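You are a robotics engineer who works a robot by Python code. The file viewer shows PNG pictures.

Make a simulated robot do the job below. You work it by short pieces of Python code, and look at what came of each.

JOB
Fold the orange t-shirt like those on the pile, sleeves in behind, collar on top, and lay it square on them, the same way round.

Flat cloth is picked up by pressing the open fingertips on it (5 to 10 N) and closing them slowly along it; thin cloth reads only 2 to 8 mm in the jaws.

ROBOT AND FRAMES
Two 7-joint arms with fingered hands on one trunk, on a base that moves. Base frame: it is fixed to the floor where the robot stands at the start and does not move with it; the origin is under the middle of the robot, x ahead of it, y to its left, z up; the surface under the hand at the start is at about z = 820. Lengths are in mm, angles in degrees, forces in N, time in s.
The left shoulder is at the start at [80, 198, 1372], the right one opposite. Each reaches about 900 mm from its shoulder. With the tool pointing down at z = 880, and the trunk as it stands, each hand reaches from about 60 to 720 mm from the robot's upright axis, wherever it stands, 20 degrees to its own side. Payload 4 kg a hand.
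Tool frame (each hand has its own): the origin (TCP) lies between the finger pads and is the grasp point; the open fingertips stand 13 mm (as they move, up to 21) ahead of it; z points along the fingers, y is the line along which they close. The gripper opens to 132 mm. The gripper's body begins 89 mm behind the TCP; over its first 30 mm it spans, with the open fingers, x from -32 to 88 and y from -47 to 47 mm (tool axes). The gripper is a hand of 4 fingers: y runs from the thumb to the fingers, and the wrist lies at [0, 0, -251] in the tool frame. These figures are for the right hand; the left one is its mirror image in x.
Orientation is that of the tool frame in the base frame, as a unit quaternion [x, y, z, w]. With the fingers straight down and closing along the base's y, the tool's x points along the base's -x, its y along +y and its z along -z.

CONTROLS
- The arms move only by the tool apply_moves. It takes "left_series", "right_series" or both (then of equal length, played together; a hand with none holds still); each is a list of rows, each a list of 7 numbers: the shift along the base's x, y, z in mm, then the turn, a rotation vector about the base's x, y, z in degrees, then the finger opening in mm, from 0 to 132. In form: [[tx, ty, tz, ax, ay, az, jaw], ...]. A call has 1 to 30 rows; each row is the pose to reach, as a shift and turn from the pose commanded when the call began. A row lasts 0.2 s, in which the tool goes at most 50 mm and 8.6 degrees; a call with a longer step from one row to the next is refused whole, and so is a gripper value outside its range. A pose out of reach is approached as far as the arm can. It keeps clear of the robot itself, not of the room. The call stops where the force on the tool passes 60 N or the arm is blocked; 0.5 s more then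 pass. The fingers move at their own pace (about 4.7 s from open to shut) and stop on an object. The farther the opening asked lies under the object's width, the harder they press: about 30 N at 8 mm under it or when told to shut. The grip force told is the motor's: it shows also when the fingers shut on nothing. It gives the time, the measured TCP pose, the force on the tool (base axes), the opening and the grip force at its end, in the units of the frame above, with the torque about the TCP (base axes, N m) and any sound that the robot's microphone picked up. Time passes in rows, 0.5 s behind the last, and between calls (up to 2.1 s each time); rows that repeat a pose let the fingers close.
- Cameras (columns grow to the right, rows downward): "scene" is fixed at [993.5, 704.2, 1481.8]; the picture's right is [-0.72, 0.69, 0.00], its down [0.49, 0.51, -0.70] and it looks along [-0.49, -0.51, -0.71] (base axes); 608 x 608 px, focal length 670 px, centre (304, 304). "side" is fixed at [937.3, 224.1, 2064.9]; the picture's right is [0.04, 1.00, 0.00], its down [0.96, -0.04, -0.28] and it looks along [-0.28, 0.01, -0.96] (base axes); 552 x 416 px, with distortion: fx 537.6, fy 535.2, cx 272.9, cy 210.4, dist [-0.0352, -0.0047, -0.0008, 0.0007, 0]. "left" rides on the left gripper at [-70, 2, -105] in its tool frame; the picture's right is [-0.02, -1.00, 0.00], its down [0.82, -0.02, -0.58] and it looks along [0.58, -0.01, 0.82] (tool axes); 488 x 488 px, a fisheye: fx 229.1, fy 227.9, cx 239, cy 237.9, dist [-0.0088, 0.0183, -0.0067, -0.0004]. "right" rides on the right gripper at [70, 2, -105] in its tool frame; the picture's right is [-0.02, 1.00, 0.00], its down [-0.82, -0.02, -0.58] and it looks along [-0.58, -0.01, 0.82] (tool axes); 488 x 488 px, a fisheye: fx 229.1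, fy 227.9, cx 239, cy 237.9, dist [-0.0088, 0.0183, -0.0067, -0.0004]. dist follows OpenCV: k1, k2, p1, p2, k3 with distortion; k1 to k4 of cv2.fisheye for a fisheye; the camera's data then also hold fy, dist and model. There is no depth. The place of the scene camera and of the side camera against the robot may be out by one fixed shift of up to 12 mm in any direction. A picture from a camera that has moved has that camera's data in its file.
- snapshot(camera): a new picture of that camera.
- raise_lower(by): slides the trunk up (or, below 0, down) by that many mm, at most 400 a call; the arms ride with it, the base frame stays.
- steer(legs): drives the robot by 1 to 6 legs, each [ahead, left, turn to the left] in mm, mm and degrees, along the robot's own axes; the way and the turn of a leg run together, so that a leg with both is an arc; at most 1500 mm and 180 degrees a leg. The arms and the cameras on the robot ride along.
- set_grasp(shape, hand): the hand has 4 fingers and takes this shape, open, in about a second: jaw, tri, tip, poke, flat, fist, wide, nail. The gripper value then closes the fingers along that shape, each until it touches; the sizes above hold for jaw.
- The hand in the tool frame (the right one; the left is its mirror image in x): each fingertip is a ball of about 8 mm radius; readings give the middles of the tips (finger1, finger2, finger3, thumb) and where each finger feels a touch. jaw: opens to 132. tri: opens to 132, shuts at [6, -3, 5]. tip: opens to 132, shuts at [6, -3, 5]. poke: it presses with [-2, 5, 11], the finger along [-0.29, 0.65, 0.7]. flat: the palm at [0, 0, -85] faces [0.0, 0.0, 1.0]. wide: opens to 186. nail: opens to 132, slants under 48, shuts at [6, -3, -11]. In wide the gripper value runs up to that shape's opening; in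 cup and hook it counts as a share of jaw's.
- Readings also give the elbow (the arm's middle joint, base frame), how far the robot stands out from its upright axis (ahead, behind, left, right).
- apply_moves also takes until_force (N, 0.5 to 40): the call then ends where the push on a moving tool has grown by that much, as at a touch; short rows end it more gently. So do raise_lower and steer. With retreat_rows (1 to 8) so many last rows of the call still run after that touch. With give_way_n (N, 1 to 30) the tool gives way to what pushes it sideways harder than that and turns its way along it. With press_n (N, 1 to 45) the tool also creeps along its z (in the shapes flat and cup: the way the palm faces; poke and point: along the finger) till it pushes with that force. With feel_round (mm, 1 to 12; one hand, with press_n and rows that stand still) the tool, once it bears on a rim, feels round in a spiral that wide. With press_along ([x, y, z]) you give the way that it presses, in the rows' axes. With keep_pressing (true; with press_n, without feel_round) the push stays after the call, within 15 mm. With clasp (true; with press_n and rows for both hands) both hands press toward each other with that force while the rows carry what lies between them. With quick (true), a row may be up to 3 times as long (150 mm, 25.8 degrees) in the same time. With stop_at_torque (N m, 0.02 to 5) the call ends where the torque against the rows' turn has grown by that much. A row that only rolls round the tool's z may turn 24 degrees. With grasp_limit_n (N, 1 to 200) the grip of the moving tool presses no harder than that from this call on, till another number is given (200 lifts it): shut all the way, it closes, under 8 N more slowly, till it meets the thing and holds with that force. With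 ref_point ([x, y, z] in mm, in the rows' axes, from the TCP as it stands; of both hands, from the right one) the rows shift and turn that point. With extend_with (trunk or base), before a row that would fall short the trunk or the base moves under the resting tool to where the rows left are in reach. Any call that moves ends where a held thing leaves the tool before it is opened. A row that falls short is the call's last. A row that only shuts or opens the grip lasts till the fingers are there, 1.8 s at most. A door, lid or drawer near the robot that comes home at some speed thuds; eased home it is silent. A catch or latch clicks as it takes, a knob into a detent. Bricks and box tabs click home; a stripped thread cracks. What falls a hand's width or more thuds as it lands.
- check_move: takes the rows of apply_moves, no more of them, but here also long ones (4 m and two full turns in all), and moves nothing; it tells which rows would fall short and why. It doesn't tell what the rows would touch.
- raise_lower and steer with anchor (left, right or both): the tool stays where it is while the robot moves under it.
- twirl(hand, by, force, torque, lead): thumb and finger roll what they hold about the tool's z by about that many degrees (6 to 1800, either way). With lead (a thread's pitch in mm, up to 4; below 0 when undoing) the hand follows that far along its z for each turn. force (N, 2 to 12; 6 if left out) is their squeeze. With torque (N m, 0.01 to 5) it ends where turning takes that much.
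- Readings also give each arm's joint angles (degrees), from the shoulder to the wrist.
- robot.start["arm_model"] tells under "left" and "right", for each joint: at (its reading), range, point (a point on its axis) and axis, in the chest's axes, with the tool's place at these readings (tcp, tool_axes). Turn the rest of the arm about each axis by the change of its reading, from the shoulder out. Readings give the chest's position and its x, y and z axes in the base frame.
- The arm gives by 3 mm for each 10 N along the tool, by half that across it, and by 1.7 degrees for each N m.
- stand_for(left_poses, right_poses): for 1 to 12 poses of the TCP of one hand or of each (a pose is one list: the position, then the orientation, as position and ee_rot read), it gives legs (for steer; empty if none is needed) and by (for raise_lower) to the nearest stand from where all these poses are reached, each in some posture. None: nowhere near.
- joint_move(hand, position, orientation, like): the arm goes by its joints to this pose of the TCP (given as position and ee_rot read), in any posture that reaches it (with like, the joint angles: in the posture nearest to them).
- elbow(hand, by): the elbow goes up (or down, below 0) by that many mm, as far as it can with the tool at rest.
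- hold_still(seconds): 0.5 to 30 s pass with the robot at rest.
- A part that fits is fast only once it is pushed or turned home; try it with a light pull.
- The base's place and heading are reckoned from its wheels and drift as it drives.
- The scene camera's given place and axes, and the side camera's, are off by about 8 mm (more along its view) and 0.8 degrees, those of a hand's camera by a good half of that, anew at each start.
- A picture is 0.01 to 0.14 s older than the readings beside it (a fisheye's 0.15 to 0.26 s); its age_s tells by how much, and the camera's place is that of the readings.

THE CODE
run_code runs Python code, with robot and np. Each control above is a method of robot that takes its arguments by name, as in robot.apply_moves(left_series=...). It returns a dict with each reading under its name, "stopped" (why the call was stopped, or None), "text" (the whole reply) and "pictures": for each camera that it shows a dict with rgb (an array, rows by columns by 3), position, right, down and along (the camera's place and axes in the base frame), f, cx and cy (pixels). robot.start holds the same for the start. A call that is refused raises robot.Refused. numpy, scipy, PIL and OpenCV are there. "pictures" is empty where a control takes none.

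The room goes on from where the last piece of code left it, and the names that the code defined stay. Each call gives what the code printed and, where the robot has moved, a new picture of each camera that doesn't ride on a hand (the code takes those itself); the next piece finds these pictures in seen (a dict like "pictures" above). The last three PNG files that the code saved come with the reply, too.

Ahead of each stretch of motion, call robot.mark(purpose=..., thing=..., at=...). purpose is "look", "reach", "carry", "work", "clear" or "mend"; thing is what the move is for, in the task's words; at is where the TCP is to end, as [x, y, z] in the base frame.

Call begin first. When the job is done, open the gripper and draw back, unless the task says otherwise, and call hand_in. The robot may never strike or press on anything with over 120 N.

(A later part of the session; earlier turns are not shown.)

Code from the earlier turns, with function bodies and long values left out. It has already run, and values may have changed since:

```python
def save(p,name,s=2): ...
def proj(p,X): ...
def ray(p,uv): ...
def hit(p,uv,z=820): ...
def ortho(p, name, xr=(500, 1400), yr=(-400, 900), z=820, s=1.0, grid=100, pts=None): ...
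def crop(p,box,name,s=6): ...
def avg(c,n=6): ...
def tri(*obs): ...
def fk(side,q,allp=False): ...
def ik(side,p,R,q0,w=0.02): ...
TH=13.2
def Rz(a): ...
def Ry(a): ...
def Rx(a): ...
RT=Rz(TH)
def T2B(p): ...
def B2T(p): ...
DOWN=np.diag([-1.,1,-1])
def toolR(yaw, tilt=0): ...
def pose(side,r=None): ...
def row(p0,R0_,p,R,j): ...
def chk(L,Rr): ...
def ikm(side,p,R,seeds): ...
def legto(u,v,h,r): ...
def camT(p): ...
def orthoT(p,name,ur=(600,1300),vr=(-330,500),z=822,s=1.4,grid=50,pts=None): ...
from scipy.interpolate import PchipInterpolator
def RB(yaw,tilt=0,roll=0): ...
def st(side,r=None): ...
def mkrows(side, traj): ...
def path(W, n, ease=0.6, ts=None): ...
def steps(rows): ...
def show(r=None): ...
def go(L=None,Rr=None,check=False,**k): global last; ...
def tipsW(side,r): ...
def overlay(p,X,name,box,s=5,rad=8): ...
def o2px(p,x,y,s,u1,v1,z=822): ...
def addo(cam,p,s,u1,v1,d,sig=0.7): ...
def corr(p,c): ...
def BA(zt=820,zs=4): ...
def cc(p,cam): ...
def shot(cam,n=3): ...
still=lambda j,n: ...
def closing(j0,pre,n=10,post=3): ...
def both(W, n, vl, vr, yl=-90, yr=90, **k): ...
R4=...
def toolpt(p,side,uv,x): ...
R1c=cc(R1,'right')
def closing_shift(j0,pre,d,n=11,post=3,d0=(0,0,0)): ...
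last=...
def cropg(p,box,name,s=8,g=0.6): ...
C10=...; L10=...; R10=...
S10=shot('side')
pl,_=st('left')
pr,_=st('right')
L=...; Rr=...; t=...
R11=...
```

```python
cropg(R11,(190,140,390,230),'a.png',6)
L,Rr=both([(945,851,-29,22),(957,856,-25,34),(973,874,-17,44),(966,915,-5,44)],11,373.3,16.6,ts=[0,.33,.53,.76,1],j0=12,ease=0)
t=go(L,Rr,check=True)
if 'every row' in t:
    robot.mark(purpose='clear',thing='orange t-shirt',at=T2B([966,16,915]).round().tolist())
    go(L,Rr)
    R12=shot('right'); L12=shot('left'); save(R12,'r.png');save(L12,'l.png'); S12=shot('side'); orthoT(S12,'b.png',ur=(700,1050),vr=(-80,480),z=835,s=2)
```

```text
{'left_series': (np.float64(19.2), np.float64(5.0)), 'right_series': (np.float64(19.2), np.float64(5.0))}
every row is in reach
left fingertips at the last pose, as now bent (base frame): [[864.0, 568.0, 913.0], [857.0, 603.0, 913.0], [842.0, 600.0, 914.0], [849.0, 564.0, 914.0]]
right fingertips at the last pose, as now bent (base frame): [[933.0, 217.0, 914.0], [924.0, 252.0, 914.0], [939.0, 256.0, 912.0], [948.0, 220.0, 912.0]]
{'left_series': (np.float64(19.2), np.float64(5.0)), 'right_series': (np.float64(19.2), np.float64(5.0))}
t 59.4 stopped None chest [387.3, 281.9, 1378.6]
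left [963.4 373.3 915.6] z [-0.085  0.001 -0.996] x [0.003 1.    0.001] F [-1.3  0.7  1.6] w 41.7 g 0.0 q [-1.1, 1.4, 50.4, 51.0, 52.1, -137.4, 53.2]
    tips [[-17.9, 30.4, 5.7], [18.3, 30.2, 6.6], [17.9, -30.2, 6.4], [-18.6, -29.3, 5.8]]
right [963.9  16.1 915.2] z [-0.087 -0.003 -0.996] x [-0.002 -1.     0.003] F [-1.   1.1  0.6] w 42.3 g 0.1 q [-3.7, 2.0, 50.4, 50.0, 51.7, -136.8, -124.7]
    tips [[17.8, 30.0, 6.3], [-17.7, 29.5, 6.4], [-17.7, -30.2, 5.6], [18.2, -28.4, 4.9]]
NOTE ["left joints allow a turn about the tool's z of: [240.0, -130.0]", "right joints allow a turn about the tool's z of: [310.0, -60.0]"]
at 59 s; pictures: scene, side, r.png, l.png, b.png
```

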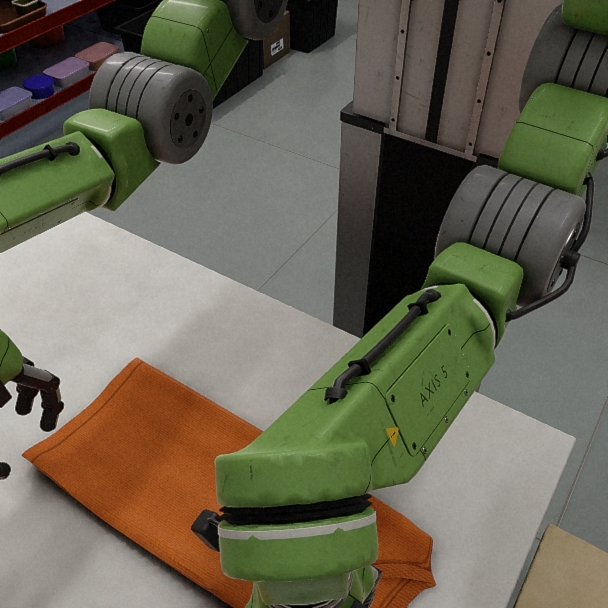

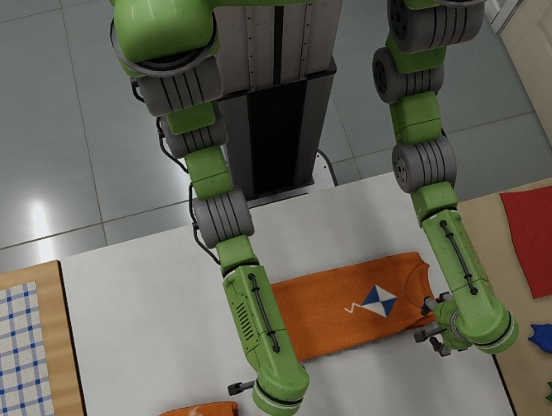

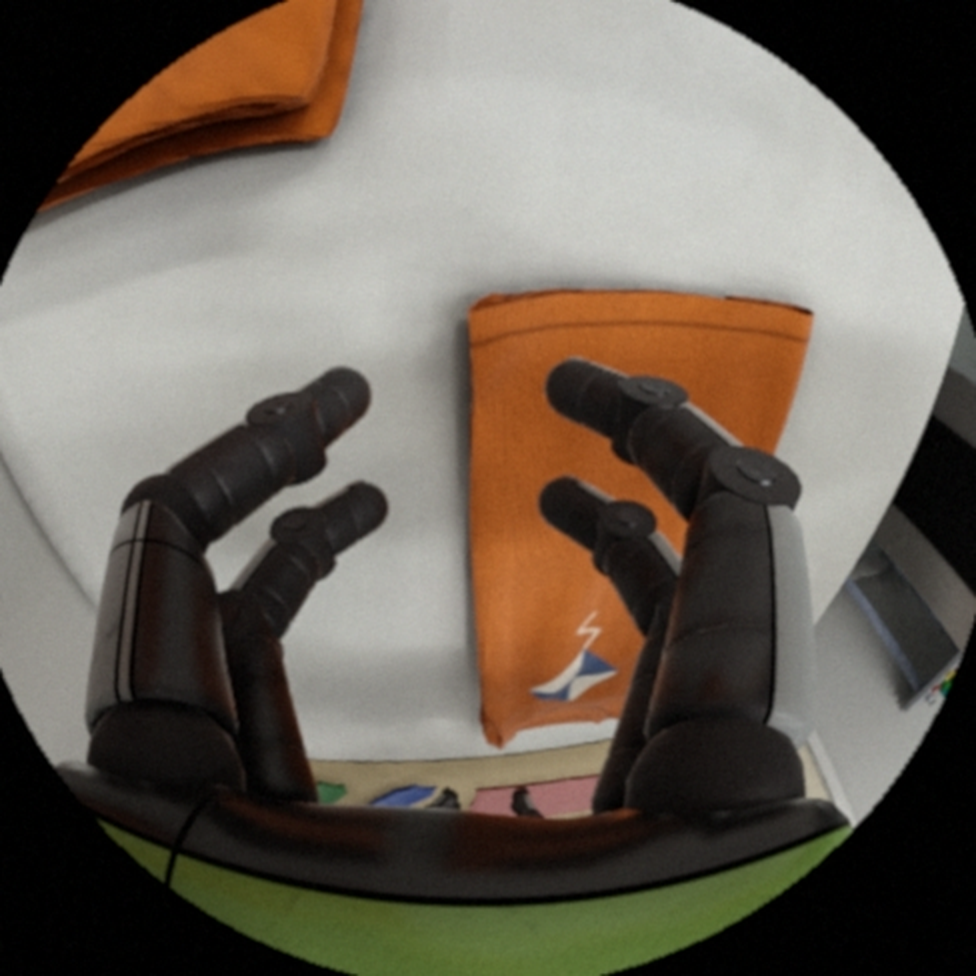

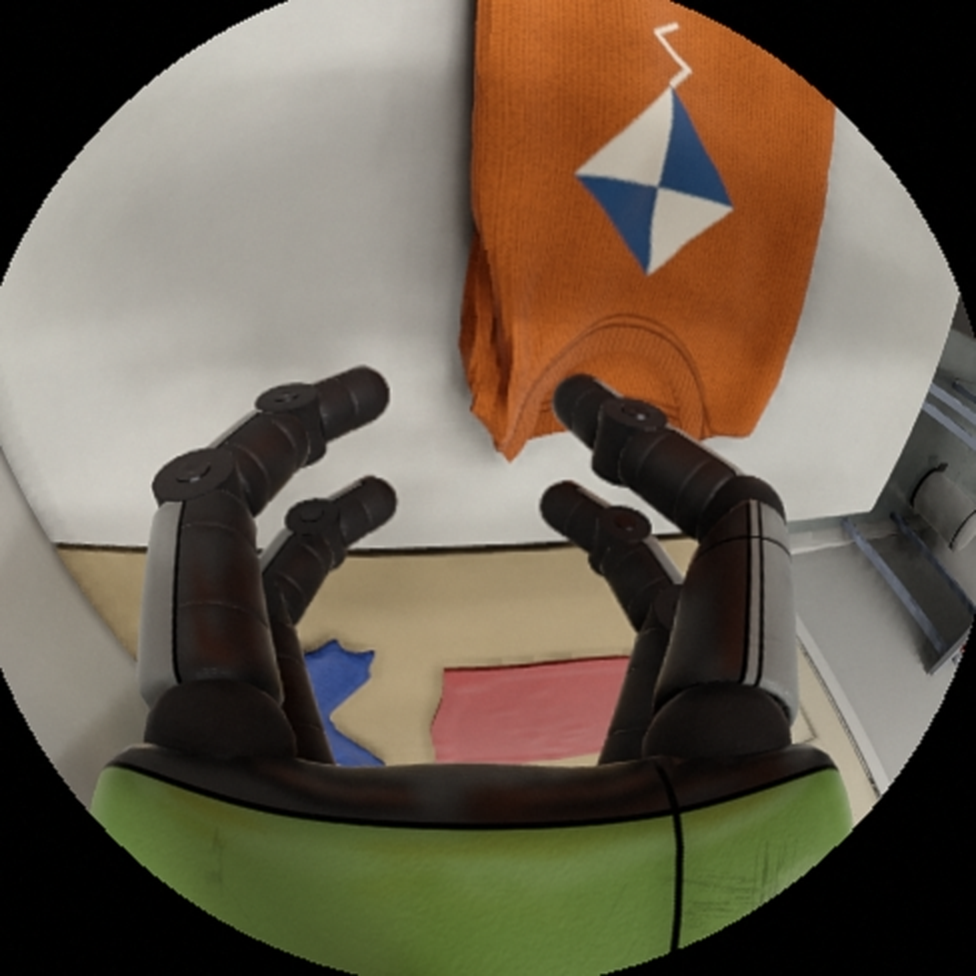

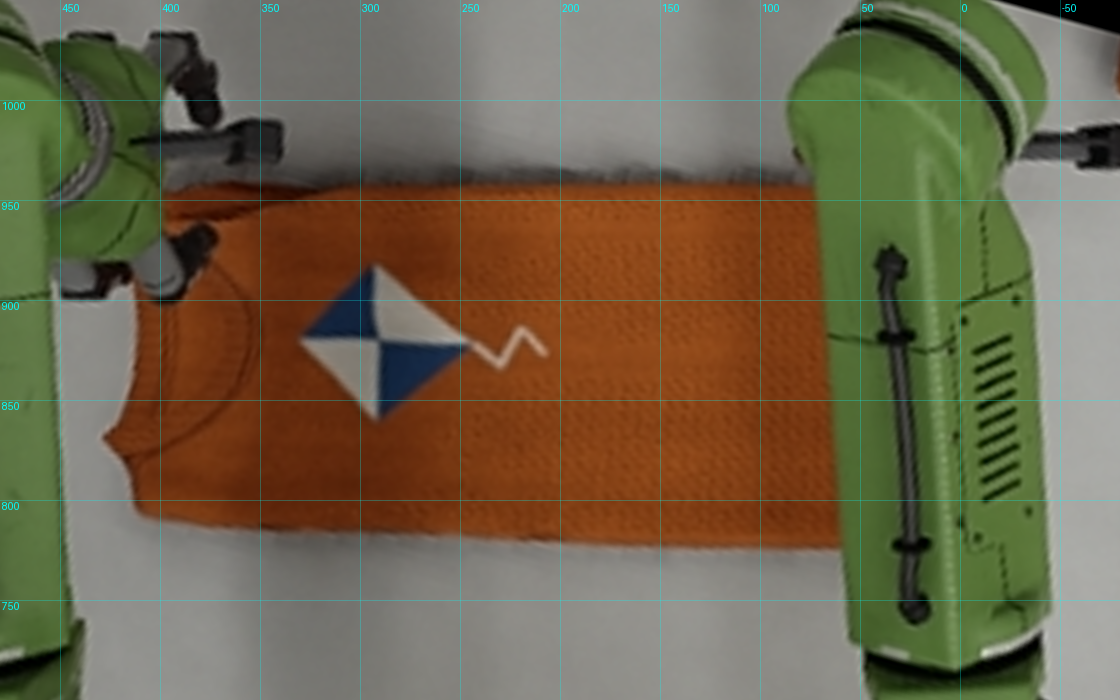

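```python
def stand(r=None):
    x,y,h=(r or last)['robot x, y, heading']; p=B2T([x,y,0]); return p[0],p[1],h-TH
print(stand())
def equiv(traj,S):
    # poses wanted from stand S, put into the present stand
    u,v,h=stand(); M=Rz(h-S[2]); return [(M@(np.asarray(p)-[S[0],S[1],0])+[u,v,0],M@R,j) for p,R,j in traj]
def fromnow(side,yaw,S):
    u,v,h=stand(); p,_=st(side); return [*(Rz(S[2]-h)@(p-[u,v,0])+[S[0],S[1],0]),yaw+S[2]-h]
VM=203
for S,sep,sp in [((500,-60,20),130,0),((500,-60,20),130,4),((500,-60,20),130,8),((510,-40,30),130,4),((500,0,20),130,6)]:
    a=fromnow('left',-90,S); b=fromnow('right',90,S)
    L=path([[*a,-5,62],[868-sep/2-20,VM+40,915,-150,sp,62],[868-sep/2,VM,850,-180,sp,62]],12)
    Rr=path([[*b,-5,62],[868+sep/2+30,VM-50,915,160,-sp,62],[868+sep/2,VM,850,180,-sp,62]],12)
    print(S,sep,sp,np.round(a),np.round(b))
    t=robot.check_move(left_series=mkrows('left',equiv(L,S)),right_series=mkrows('right',equiv(Rr,S)))['text']; print('\n'.join(l for l in t.split('\n') if 'fingertips' not in l))
```

```text
(np.float64(436.46193187782956), np.float64(188.00072345997194), -0.29999999999999893)
(500, -60, 20) 130 0 [930. 297. 916. -70.] [1054.  -38.  915.  110.]
right hand would fall short: row 12 (row 12: joint 7 at its end (1 is at the shoulder); short by 6.0 mm and 1.0 degrees; the last pose is in reach with the trunk moved by -50.0 mm; with extend_with the robot looks for a place from which the rows are in reach)
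(500, -60, 20) 130 4 [930. 297. 916. -70.] [1054.  -38.  915.  110.]
right hand would fall short: row 12 (row 12: joint 7 at its end (1 is at the shoulder); short by 8.0 mm and 2.0 degrees; the last pose is in reach with the trunk moved by -50.0 mm; with extend_with the robot looks for a place from which the rows are in reach)
(500, -60, 20) 130 8 [930. 297. 916. -70.] [1054.  -38.  915.  110.]
right hand would fall short: row 12 (row 12: joint 7 at its end (1 is at the shoulder); short by 11.0 mm and 2.0 degrees; the last pose is in reach with the trunk moved by -50.0 mm; with extend_with the robot looks for a place from which the rows are in reach)
(510, -40, 30) 130 4 [871. 386. 916. -60.] [1052.   78.  915.  120.]
every row is in reach
(500, 0, 20) 130 6 [930. 357. 916. -70.] [1054.   22.  915.  110.]
every row is in reach
at 59 s; pictures: scene, side
```

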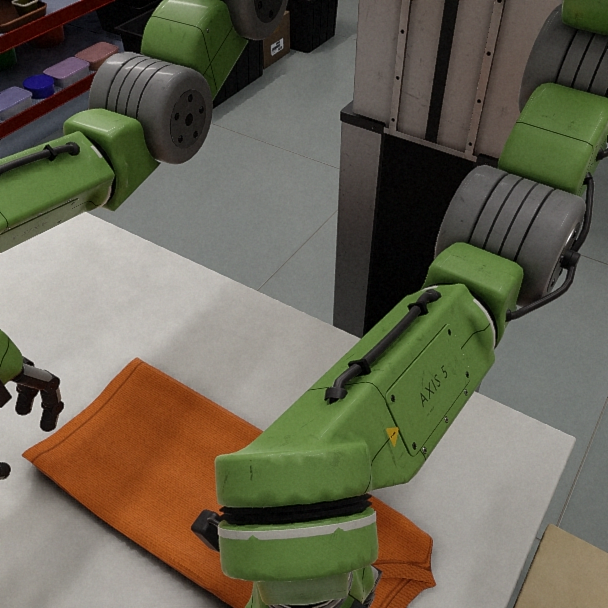

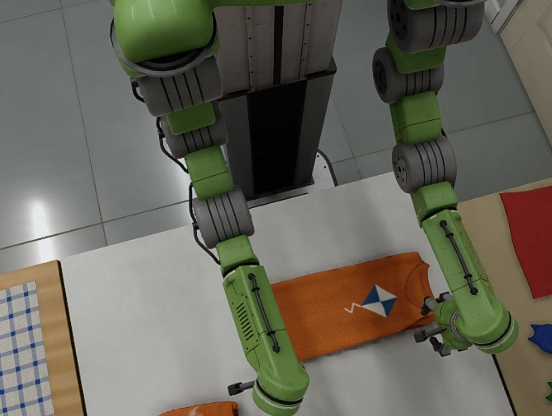

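```python
def chk2(L,Rr,S=None):
    if S is not None: L,Rr=equiv(L,S),equiv(Rr,S)
    t=robot.check_move(left_series=mkrows('left',L),right_series=mkrows('right',Rr))['text']; return '\n'.join(l for l in t.split('\n') if 'fingertips' not in l)
for S,sep,sp in [((500,0,20),40,0),((500,0,20),90,0),((500,0,20),110,0),((500,0,20),120,0),((500,0,20),130,0),((500,-30,20),110,0),((500,-30,20),130,0)]:
    a=fromnow('left',-90,S); b=fromnow('right',90,S)
    L=path([[*a,-5,62],[868-sep/2-20,VM+40,915,-150,sp,62],[868-sep/2,VM,850,-180,sp,62]],12)
    Rr=path([[*b,-5,62],[868+sep/2+30,VM-50,915,160,-sp,62],[868+sep/2,VM,850,180,-sp,62]],12)
    print(S,sep,sp,chk2(L,Rr,S))
```

```text
(500, 0, 20) 40 0 left hand would fall short: row 10 (row 10: the arm would meet the other arm; short by 12.0 mm and 4.0 degrees; another posture of the arm reaches the last pose; with extend_with the robot looks for a place from which the rows are in reach)
right hand would fall short: row 9, 10 (row 9: the arm would meet the other arm; short by 10.0 mm and 3.0 degrees; another posture of the arm reaches the last pose; with extend_with the robot looks for a place from which the rows are in reach)
(500, 0, 20) 90 0 left hand would fall short: row 12 (row 12: the arm would meet the other arm; short by 10.0 mm and 3.0 degrees; another posture of the arm reaches the last pose; with extend_with the robot looks for a place from which the rows are in reach)
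right hand would fall short: row 12 (row 12: the arm would meet the other arm; short by 8.0 mm and 1.0 degrees; another posture of the arm reaches the last pose; with extend_with the robot looks for a place from which the rows are in reach)
(500, 0, 20) 110 0 every row is in reach
(500, 0, 20) 120 0 every row is in reach
(500, 0, 20) 130 0 every row is in reach
(500, -30, 20) 110 0 every row is in reach
(500, -30, 20) 130 0 right hand would fall short: row 12 (row 12: joint 7 at its end (1 is at the shoulder); short by 4.0 mm and 1.0 degrees; another posture of the arm reaches the last pose; with extend_with the robot looks for a place from which the rows are in reach)
at 59 s; pictures: scene, side
```

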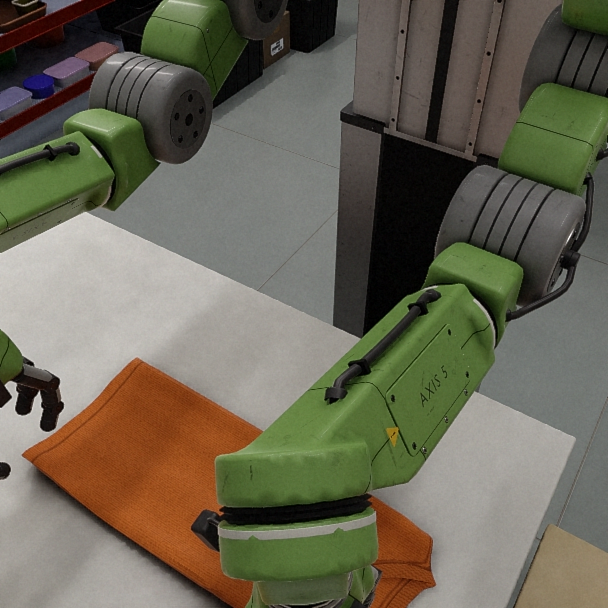

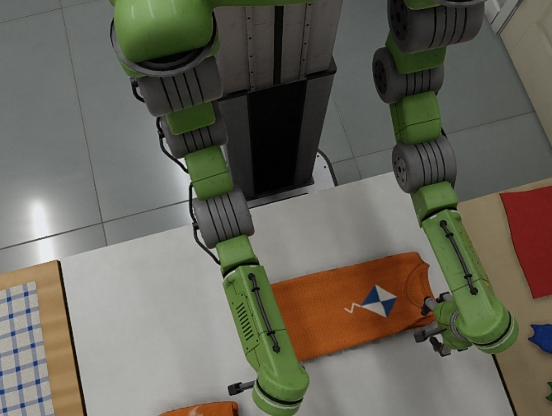

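```python
def pair(c,yaw,tilt,sep,j,sp=0):
    # c: middle; yaw: heading of the collar in the table frame (90 = left, 0 = ahead); tilt: fingers lean toward the collar
    A=Rz(yaw); out=[]
    for sgn in (1,-1):
        R=RT@A@Ry(-tilt)@Rx(-sgn*sp)@Rz(90)@DOWN
        out.append((np.asarray(c,float)+A@[0,sgn*sep/2,0],R,j))
    return out
def pairpath(W,n,ease=0.6,ts=None):
    # W: u,v,z,yaw,tilt,sep,jaw
    W=np.array(W,float)
    if ts is None:
        d=np.linalg.norm(np.diff(W[:,:3],axis=0),axis=1)+1e-3; ts=np.r_[0,np.cumsum(d)]/d.sum()
    s=np.arange(1,n+1)/n; s=(1-ease)*s+ease*(0.5-0.5*np.cos(np.pi*s))
    Q=[pair(q[:3],*q[3:]) for q in PchipInterpolator(ts,W,axis=0)(s)]
    return [q[0] for q in Q],[q[1] for q in Q]
print(np.abs(pair([0,0,0],90,0,130,0)[0][1]-RB(180)).max(),pair([868,203,0],90,0,130,0)[0][0])
CARRY=[[868,203,836,90,0,130,0],[872,203,940,90,3,130,0],[900,185,1030,80,12,130,0],[990,70,1075,50,25,130,0],[1120,-110,1095,15,35,130,0],[1210,-188,1090,-3.5,38,130,0]]
LAY=[[1210,-188,1090,-3.5,38,130,0],[1160,-185,1050,-3.5,38,130,0],[1080,-180,975,-3.5,38,130,0],[1008,-175,915,-3.5,38,130,0]]
def test(S,dz):
    a=fromnow('left',-90,S); b=fromnow('right',90,S); a[2]+=dz; b[2]+=dz
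    L=path([[*a,-5,62],[783,VM+40,915,-150,0,62],[803,VM,836,-180,0,62]],6)
    Rr=path([[*b,-5,62],[963,VM-50,915,160,0,62],[933,VM,836,180,0,62]],6)
    l,r=pairpath(CARRY,16,0); l2,r2=pairpath(LAY,7,0)
    sh=lambda T:[(p-[0,0,dz],R,j) for p,R,j in T]
    return chk2(sh(L+l+l2),sh(Rr+r+r2),S)
for S in [(490,-10,5),(490,-30,5),(490,0,12),(470,-20,0),(510,-10,5)]:
    for dz in (0,45): print(S,dz,test(S,dz))
```

```text
3.3306690738754696e-16 [803. 203.   0.]
(490, -10, 5) 0 right hand would fall short: row 6, 7 (row 6: joint 7 at its end (1 is at the shoulder); short by 47.0 mm and 8.0 degrees; another posture of the arm reaches the last pose; with extend_with the robot looks for a place from which the rows are in reach)
(490, -10, 5) 45 right hand would fall short: row 5, 6, 7, 8 (row 5: joint 7 at its end (1 is at the shoulder); short by 22.0 mm and 5.0 degrees; another posture of the arm reaches the last pose; with extend_with the robot looks for a place from which the rows are in reach)
(490, -30, 5) 0 right hand would fall short: row 6, 7, 8 (row 6: joint 7 at its end (1 is at the shoulder); short by 49.0 mm and 8.0 degrees; another posture of the arm reaches the last pose; with extend_with the robot looks for a place from which the rows are in reach)
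(490, -30, 5) 45 right hand would fall short: row 5, 6, 7, 8, 9 (row 5: joint 7 at its end (1 is at the shoulder); short by 21.0 mm and 5.0 degrees; another posture of the arm reaches the last pose; with extend_with the robot looks for a place from which the rows are in reach)
(490, 0, 12) 0 right hand would fall short: row 6, 7 (row 6: joint 7 at its end (1 is at the shoulder); short by 31.0 mm and 5.0 degrees; another posture of the arm reaches the last pose; with extend_with the robot looks for a place from which the rows are in reach)
(490, 0, 12) 45 right hand would fall short: row 5, 6, 7, 8 (row 5: joint 7 at its end (1 is at the shoulder); short by 18.0 mm and 4.0 degrees; another posture of the arm reaches the last pose; with extend_with the robot looks for a place from which the rows are in reach)
(470, -20, 0) 0 right hand would fall short: row 5, 6, 7, 8 (row 5: joint 7 at its end (1 is at the shoulder); short by 16.0 mm and 4.0 degrees; another posture of the arm reaches the last pose; with extend_with the robot looks for a place from which the rows are in reach)
(470, -20, 0) 45 right hand would fall short: row 5, 6, 7, 8, 9 (row 5: joint 7 at its end (1 is at the shoulder); short by 39.0 mm and 9.0 degrees; another posture of the arm reaches the last pose; with extend_with the robot looks for a place from which the rows are in reach)
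(510, -10, 5) 0 right hand would fall short: row 6, 7 (row 6: joint 7 at its end (1 is at the shoulder); short by 33.0 mm and 5.0 degrees; another posture of the arm reaches the last pose; with extend_with the robot looks for a place from which the rows are in reach)
(510, -10, 5) 45 right hand would fall short: row 5, 6, 7, 8 (row 5: joint 7 at its end (1 is at the shoulder); short by 10.0 mm and 2.0 degrees; another posture of the arm reaches the last pose; with extend_with the robot looks for a place from which the rows are in reach)
at 59 s; pictures: scene, side
```

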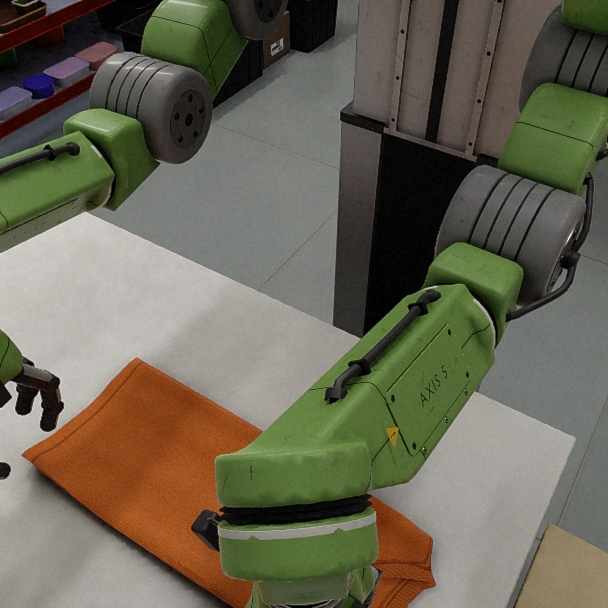

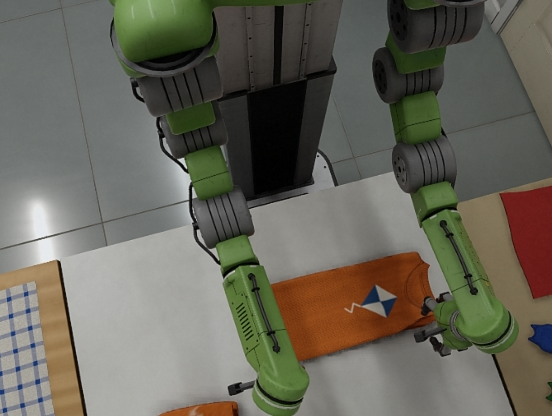

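```python
for S in [(500,0,20),(505,-20,24),(515,-20,20),(510,-40,28),(500,20,15)]:
    for dz in (0,-40): print(S,dz,test(S,dz))
```

```text
(500, 0, 20) 0 right hand would fall short: row 6 (row 6: joint 7 at its end (1 is at the shoulder); short by 13.0 mm and 2.0 degrees; another posture of the arm reaches the last pose; with extend_with the robot looks for a place from which the rows are in reach)
(500, 0, 20) -40 left hand would fall short: row 10, 11, 12, 13 (row 10: joint 3, 6 at its end (1 is at the shoulder); short by 13.0 mm and 2.0 degrees; the last pose is in reach with the trunk moved by -150.0 mm; with extend_with the robot looks for a place from which the rows are in reach)
(505, -20, 24) 0 right hand would fall short: row 6 (row 6: joint 7 at its end (1 is at the shoulder); short by 6.0 mm and 1.0 degrees; another posture of the arm reaches the last pose; with extend_with the robot looks for a place from which the rows are in reach)
(505, -20, 24) -40 left hand would fall short: row 10, 11, 12, 13 (row 10: joint 3, 6 at its end (1 is at the shoulder); short by 7.0 mm and 1.0 degrees; the last pose is in reach with the trunk moved by -150.0 mm; with extend_with the robot looks for a place from which the rows are in reach)
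(515, -20, 20) 0 right hand would fall short: row 6 (row 6: joint 7 at its end (1 is at the shoulder); short by 5.0 mm and 1.0 degrees; another posture of the arm reaches the last pose; with extend_with the robot looks for a place from which the rows are in reach)
(515, -20, 20) -40 left hand would fall short: row 10, 11, 12, 13 (row 10: joint 3, 6 at its end (1 is at the shoulder); short by 11.0 mm and 1.0 degrees; the last pose is in reach with the trunk moved by -250.0 mm; with extend_with the robot looks for a place from which the rows are in reach)
(510, -40, 28) 0 right hand would fall short: row 29 (row 29: the arm would meet the robot's body; short by 13.0 mm and 0.0 degrees; the last pose is in reach with the trunk moved by -100.0 mm; with extend_with the robot looks for a place from which the rows are in reach)
(510, -40, 28) -40 left hand would fall short: row 11, 12 (row 11: joint 3, 6 at its end (1 is at the shoulder); short by 32.0 mm and 7.0 degrees; the last pose is in reach with the trunk moved by -150.0 mm; with extend_with the robot looks for a place from which the rows are in reach)
right hand would fall short: row 29 (row 29: the arm would meet the robot's body; short by 4.0 mm and 0.0 degrees; another posture of the arm reaches the last pose; with extend_with the robot looks for a place from which the rows are in reach)
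(500, 20, 15) 0 right hand would fall short: row 6 (row 6: joint 7 at its end (1 is at the shoulder); short by 22.0 mm and 4.0 degrees; another posture of the arm reaches the last pose; with extend_with the robot looks for a place from which the rows are in reach)
(500, 20, 15) -40 left hand would fall short: row 10, 11, 12, 13, 14 (row 10: joint 3, 6 at its end (1 is at the shoulder); short by 17.0 mm and 2.0 degrees; the last pose is in reach with the trunk moved by -250.0 mm; with extend_with the robot looks for a place from which the rows are in reach)
at 59 s; pictures: scene, side
```

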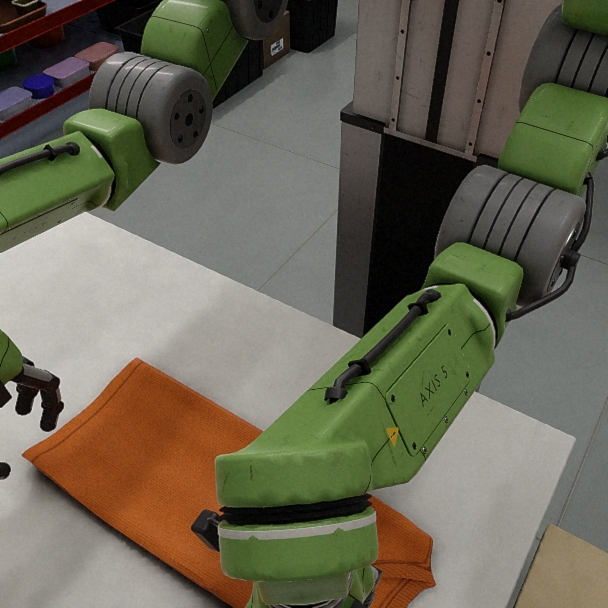

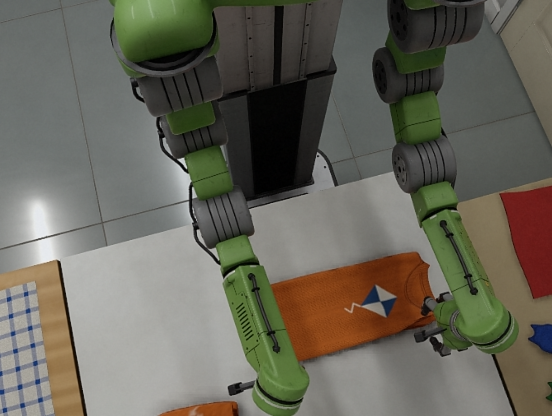

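```python
def test2(S,d1,d2):
    a=fromnow('left',-90,S); b=fromnow('right',90,S)
    L=path([[*a,-5,62],[790,VM+30,915,-155,0,62],[803,VM,836-d1,-180,0,62]],6)
    Rr=path([[*b,-5,62],[963,VM-50,915,160,0,62],[933,VM,836-d1,180,0,62]],6)
    C=[list(c) for c in CARRY]; C[0][2]=836-d1+d2; C[1][2]=970
    l,r=pairpath(C,16,0); l2,r2=pairpath(LAY,7,0)
    sh=lambda T:[(p-[0,0,d2],R,j) for p,R,j in T]
    return chk2(L+sh(l+l2),Rr+sh(r+r2),S)
for S in [(500,-15,18),(500,-10,15),(495,-5,18)]:
    print(S,test2(S,-45,20),test2(S,-30,20))
```

```text
(500, -15, 18) every row is in reach every row is in reach
(500, -10, 15) every row is in reach every row is in reach
(495, -5, 18) every row is in reach every row is in reach
at 59 s; pictures: scene, side
```

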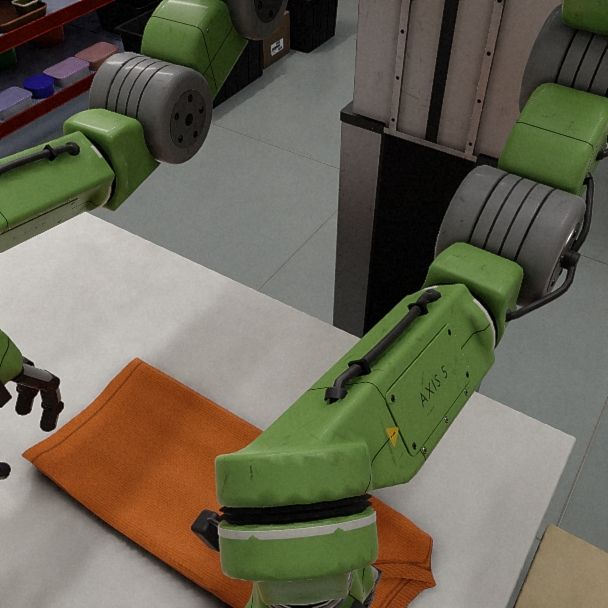

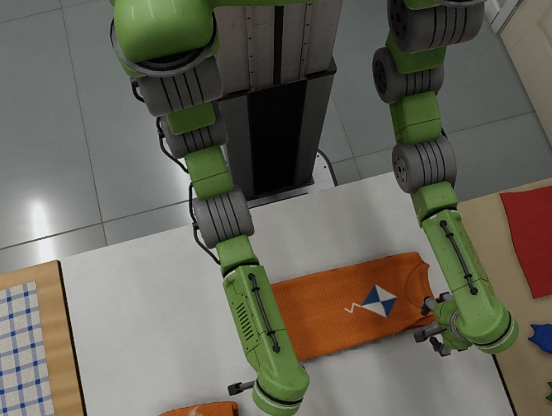

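```python
leg=[float(x) for x in legto(500,-10,16,last)]; print(leg)
robot.mark(purpose='reach',thing='orange t-shirt, middle of the folded strip',at=T2B([933,203,840]).round().tolist())
last=robot.steer(legs=[leg]); show(); print(stand())
R13=shot('right'); L13=shot('left'); save(R13,'r.png');save(L13,'l.png'); S13=shot('side'); orthoT(S13,'b.png',ur=(700,1050),vr=(-80,480),z=835,s=2);
```

```text
[36.0, -205.5, 16.3]
t 61.7 stopped None chest [493.3, 105.6, 1378.5]
left [952.7 317.1 916.5] z [-0.086 -0.021 -0.996] x [-0.277  0.961  0.004] F [-0.5  0.9  0.8] w 41.7 g 0.1 q [-1.1, 1.4, 50.6, 50.9, 52.2, -137.6, 53.3]
    tips [[-17.9, 30.4, 5.7], [18.3, 30.2, 6.6], [17.9, -30.2, 6.4], [-18.6, -29.3, 5.8]]
right [1053.3  -25.7  914.9] z [-0.084 -0.025 -0.996] x [ 0.279 -0.96   0.   ] F [-0.   0.3 -0.1] w 42.3 g 0.1 q [-3.6, 2.0, 50.5, 49.9, 52.0, -136.9, -124.7]
    tips [[17.8, 30.0, 6.3], [-17.7, 29.5, 6.4], [-17.7, -30.2, 5.6], [18.2, -28.4, 4.9]]
(np.float64(501.5148230569817), np.float64(-6.287468021737522), 16.0)
at 62 s; pictures: scene, side, r.png, l.png, b.png
```

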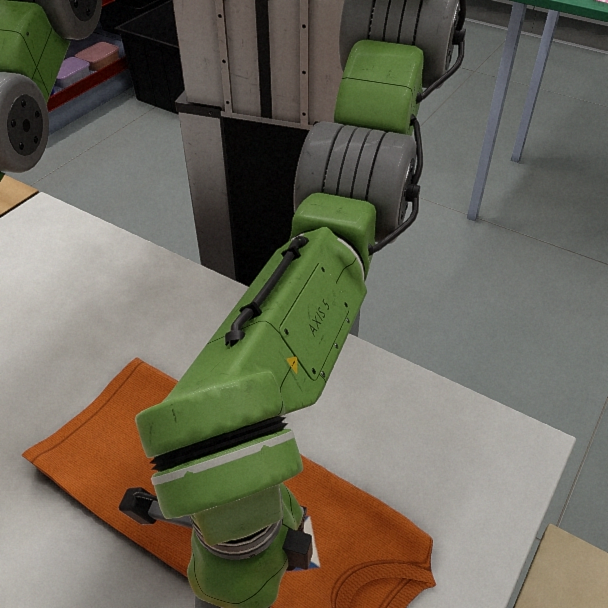

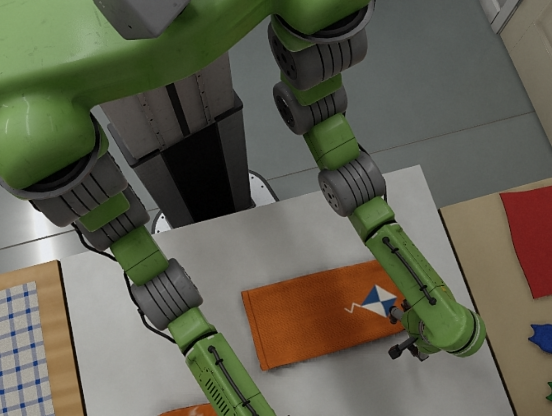

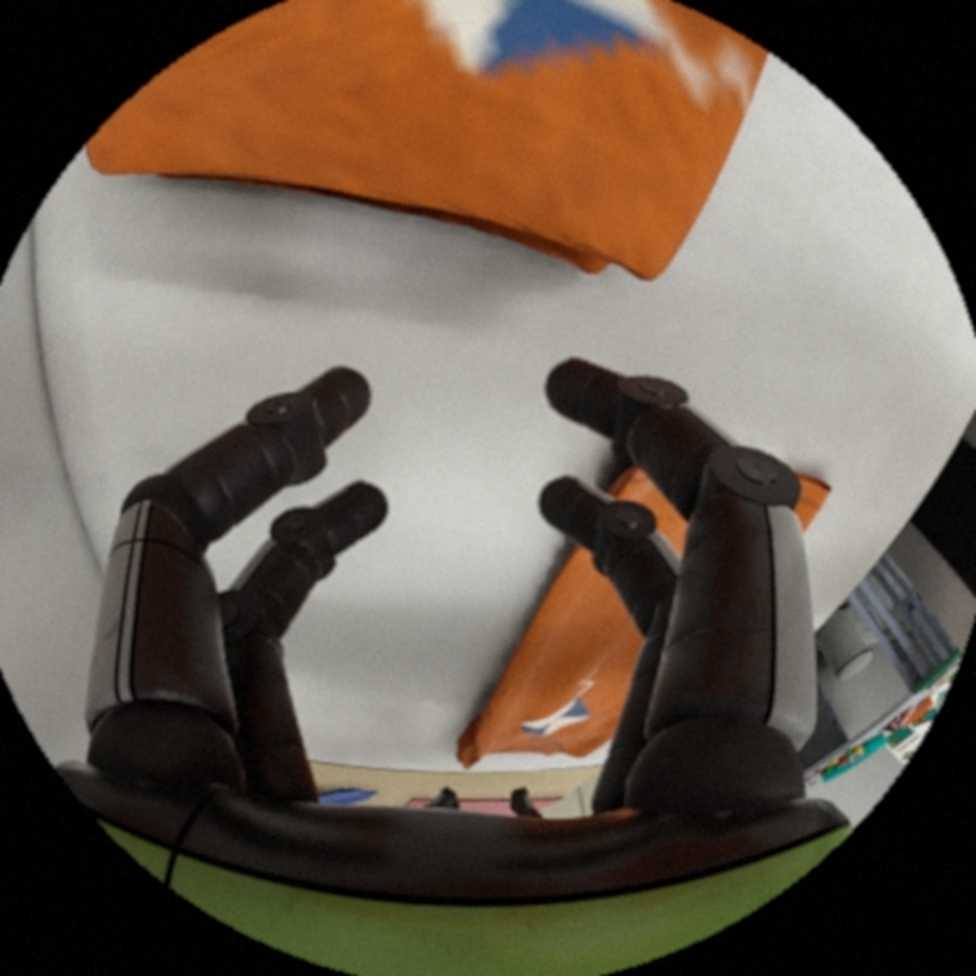

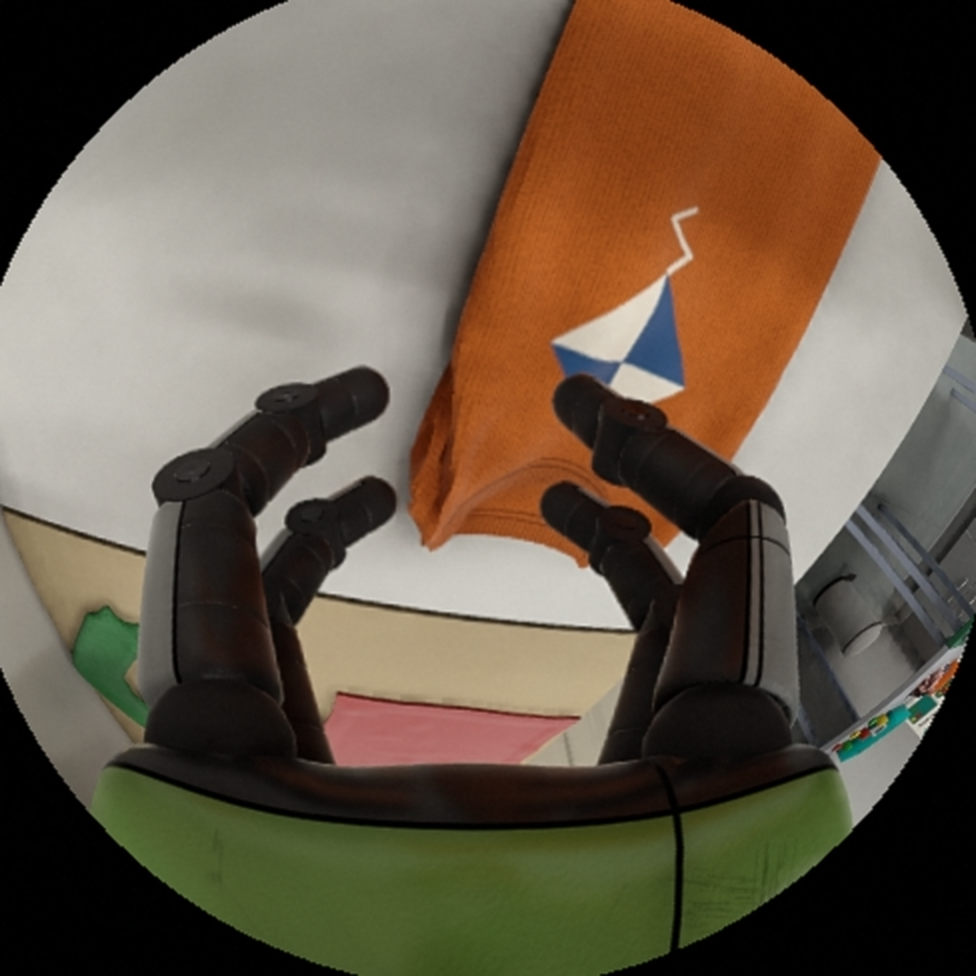

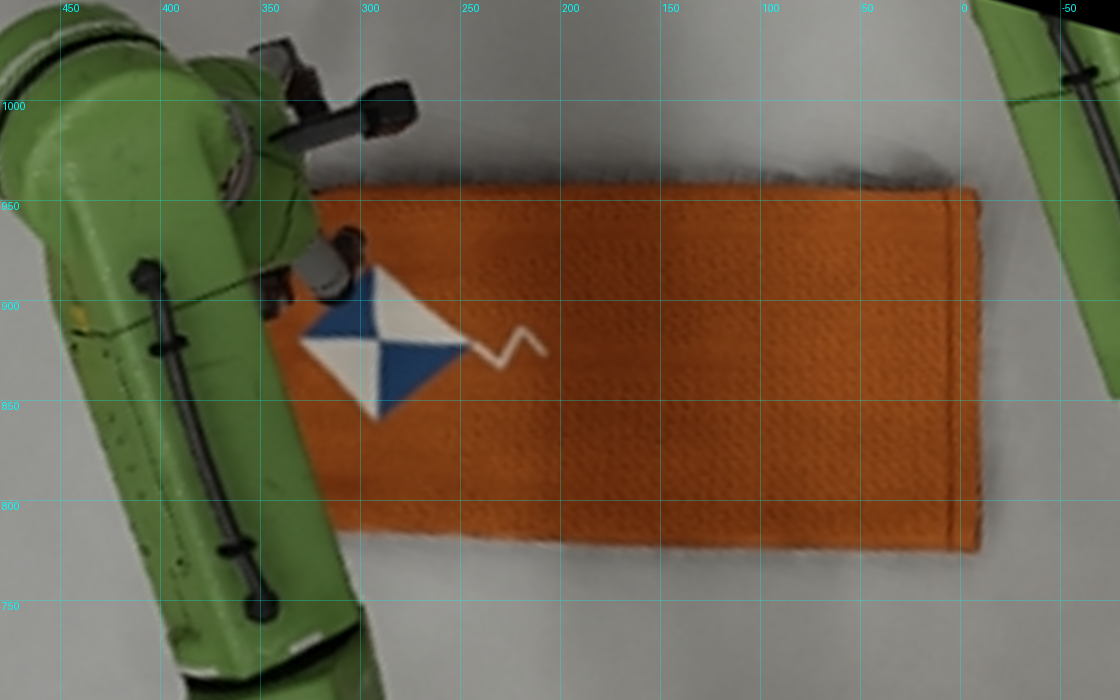

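```python
S12k={'kc':o2px(S12,379,339,2,1050,480,835),'kb':o2px(S12,472,344,2,1050,480,835),'kf':o2px(S12,376,264,2,1050,480,835),'kn':o2px(S12,377,421,2,1050,480,835),'te':o2px(S12,547,354,2,1050,480,835)}
L12k={'kc':(659,186),'kb':(672,86),'kf':(575,175),'kn':(733,207),'te':(678,25)}
L13k={'kc':(622,362),'kb':(667,273),'kf':(551,343),'kn':(685,387),'te':(697,210)}
for k in S12k:
    X,e=tri((S12,S12k[k]),(L12,np.array(L12k[k])/2-.25)); Y=hit(L13,np.array(L13k[k])/2-.25,X[2])[0]; print(k,B2T(X).round(1),e,(B2T(Y)-B2T(X)).round(1))
for nm,p,uv in (('L12',L12,[(60,545),(250,548),(480,548),(690,538)]),('L13',L13,[(10,510),(140,551),(400,606),(625,631)])): print(nm,B2T(hit(p,np.array(uv)/2-.25,821)).round(1)[:,:2].tolist())
orthoT(R13,'a.png',ur=(940,1280),vr=(-330,-40),z=873,s=3,grid=20);orthoT(R4,'b.png',ur=(940,1280),vr=(-330,-40),z=873,s=3,grid=20);orthoT(R1c,'c.png',ur=(940,1280),vr=(-330,-40),z=873,s=3,grid=20);
```

```text
kc [880.7 290.3 835.1] [0.3, 0.3] [-2.4  4.9  0. ]
kb [878.3 243.8 835.2] [0.4, 0.4] [-2.1  4.4  0. ]
kf [918.2 291.4 837.2] [0.2, 0.2] [-3.3  5.6  0. ]
kn [839.4 291.8 831.8] [0.5, 0.5] [-3.   4.5  0. ]
te [872.2 208.  826.2] [0.1, 0.1] [-2.7  5.5  0. ]
L12 [[1269.2, 497.5], [1091.7, 494.7], [946.6, 498.3], [799.3, 502.7]]
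L13 [[1262.5, 502.7], [1128.8, 501.9], [936.8, 500.9], [749.2, 503.7]]
at 62 s; pictures: a.png, b.png, c.png
```

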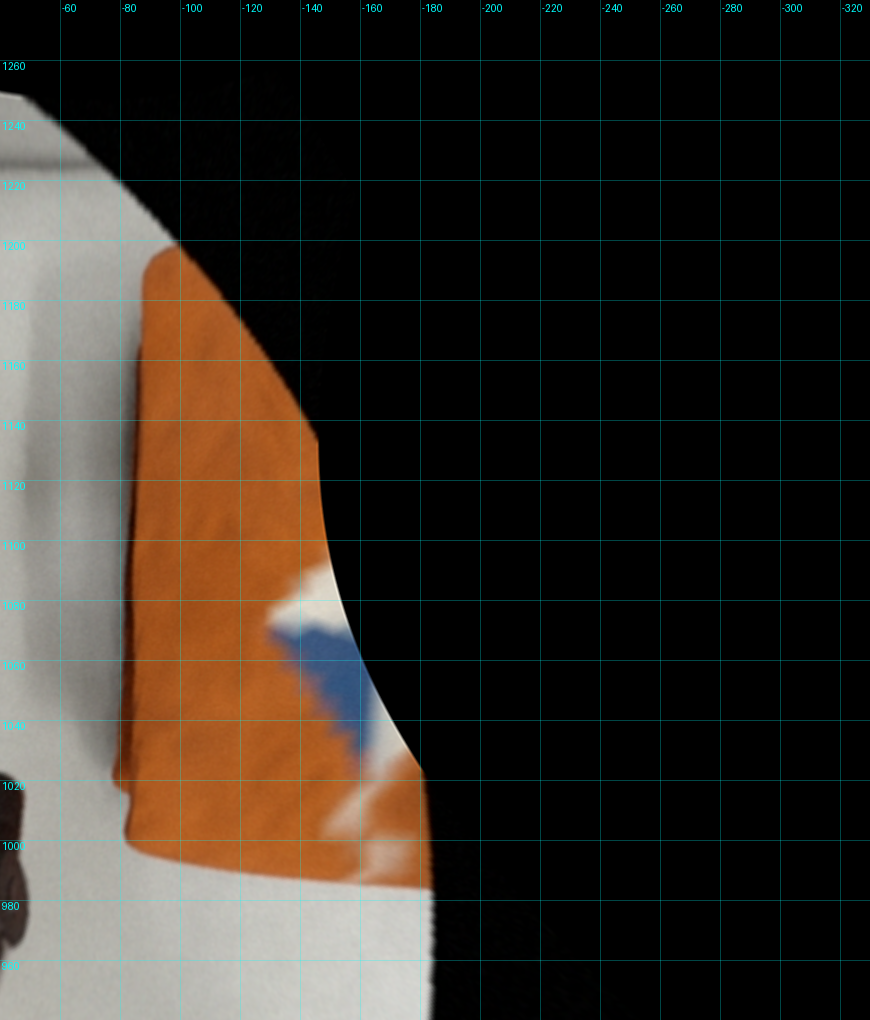

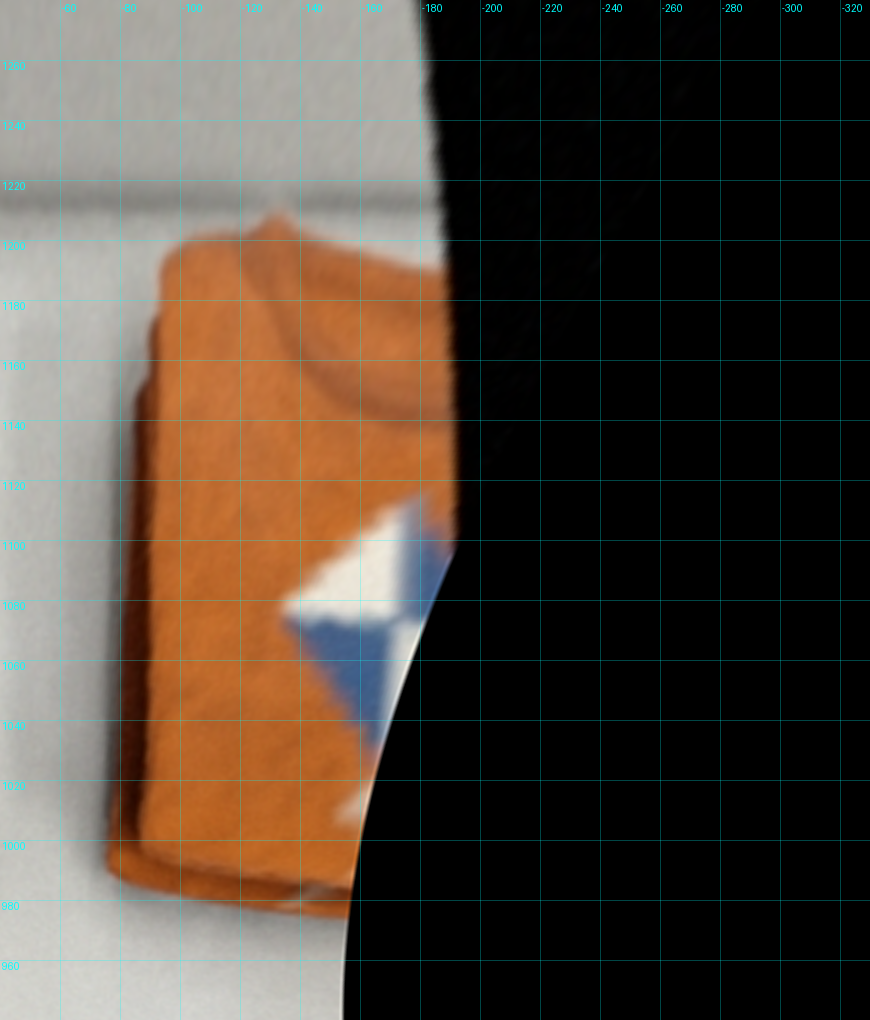

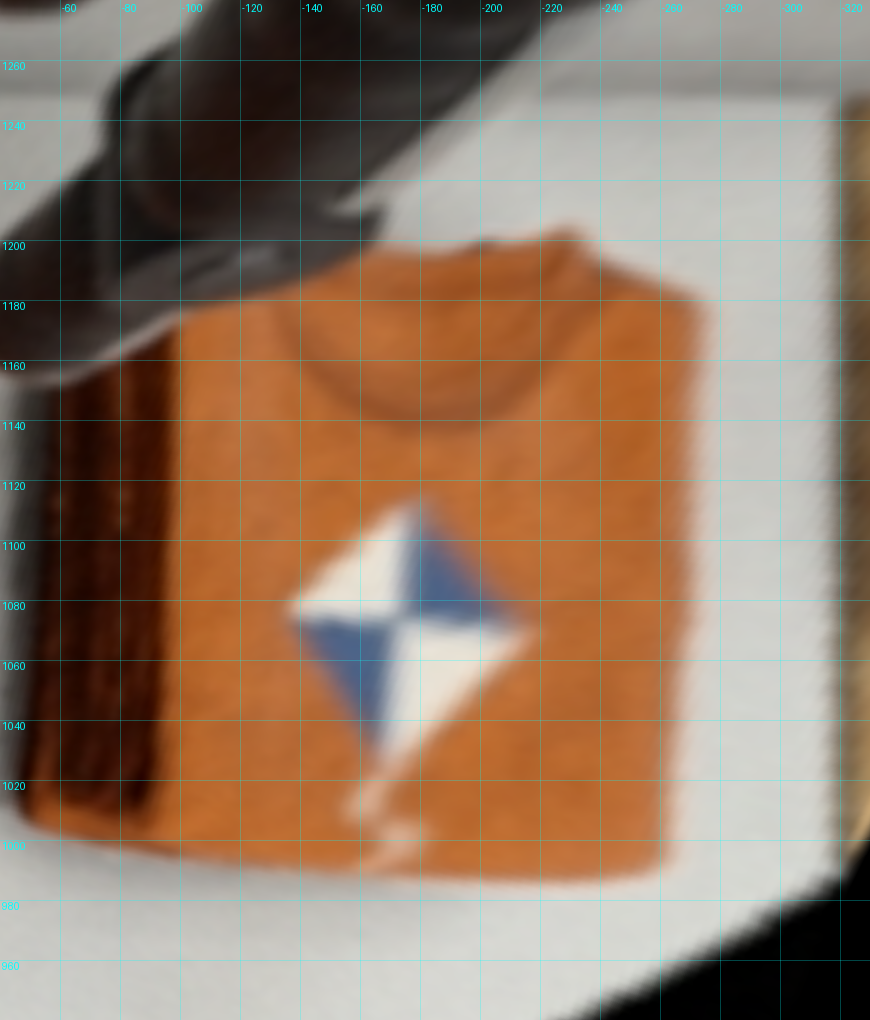

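```python
pl,_=st('left'); pr,_=st('right')
SEP=124; CM=np.array([865.7,208,0]); YW=89
(tl,_,_),(tr,_,_)=pair(CM+[0,0,902],YW,0,SEP,62)
L=path([[*pl,-73.8,-5,62],[840,262,915,-135,-2,62],[*tl,YW-270,0,62]],20,ts=[0,.55,1],ease=.5)
Rr=path([[*pr,106.2,-5,62],[995,95,918,145,-2,62],[*tr,YW+90,0,62]],20,ts=[0,.5,1],ease=.5)
t=go(L,Rr,check=True)
if 'every row' in t:
    robot.mark(purpose='reach',thing='orange t-shirt, middle of the folded strip',at=T2B(tr-[0,0,62]).round().tolist())
    go(L,Rr)
    last=robot.raise_lower(by=-42); show()
    R14=shot('right'); L14=shot('left')
    orthoT(R14,'b.png',ur=(720,1020),vr=(-20,460),z=835,s=2,pts=B2T(tipsW('right',last)));orthoT(L14,'c.png',ur=(720,1020),vr=(-20,460),z=835,s=2,pts=B2T(tipsW('left',last))); save(L14,'l.png')
```

```text
{'left_series': (np.float64(13.5), np.float64(6.9)), 'right_series': (np.float64(16.9), np.float64(4.7))}
every row is in reach
left fingertips at the last pose, as now bent (base frame): [[724.0, 355.0, 896.0], [759.0, 363.0, 895.0], [746.0, 422.0, 895.0], [711.0, 413.0, 895.0]]
right fingertips at the last pose, as now bent (base frame): [[880.0, 389.0, 896.0], [845.0, 382.0, 896.0], [832.0, 440.0, 897.0], [868.0, 447.0, 897.0]]
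{'left_series': (np.float64(13.5), np.float64(6.9)), 'right_series': (np.float64(16.9), np.float64(4.7))}
t 66.9 stopped None chest [490.6, 107.1, 1376.6]
left [804.4 210.6 901.3] z [-0.007 -0.005 -1.   ] x [ 1.    -0.012 -0.007] F [0.5 0.4 3. ] w 61.6 g 0.1 q [-14.5, -31.4, 44.1, 98.3, 58.0, -145.0, -34.5]
    tips [[-17.8, 39.1, 5.8], [18.6, 38.5, 6.4], [18.7, -39.2, 6.2], [-17.7, -39.0, 5.3]]
right [928.5 207.6 901.5] z [ 0.001 -0.006 -1.   ] x [ 1.    -0.02   0.001] F [-0.   1.2 -1.3] w 61.3 g 0.2 q [-36.4, 9.6, 39.2, 52.8, 45.0, -127.2, -171.1]
    tips [[18.5, 38.9, 5.7], [-18.2, 39.1, 5.5], [-18.4, -39.1, 5.3], [17.2, -38.4, 5.4]]
NOTE ["left joints allow a turn about the tool's z of: [150.0, -220.0]", "right joints allow a turn about the tool's z of: [350.0, 0.0]"]
t 68.1 stopped None chest [490.1, 106.8, 1335.6]
left [804.  210.4 860. ] z [-0.005 -0.005 -1.   ] x [ 1.    -0.012 -0.005] F [-1.   0.3  1.1] w 61.6 g 0.0 q [-14.5, -30.1, 41.9, 99.8, 58.8, -146.1, -33.6]
    tips [[-17.8, 39.1, 5.8], [18.6, 38.5, 6.4], [18.7, -39.2, 6.2], [-17.7, -39.0, 5.3]]
right [928.2 208.3 860.2] z [ 0.001 -0.006 -1.   ] x [ 1.    -0.02   0.001] F [ 0.1  0.5 -1.3] w 61.3 g 0.1 q [-36.4, 10.7, 36.7, 54.7, 45.4, -128.0, -170.5]
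    tips [[18.5, 38.9, 5.7], [-18.2, 39.1, 5.5], [-18.4, -39.1, 5.3], [17.2, -38.4, 5.4]]
at 68 s; pictures: scene, side, b.png, c.png, l.png
```

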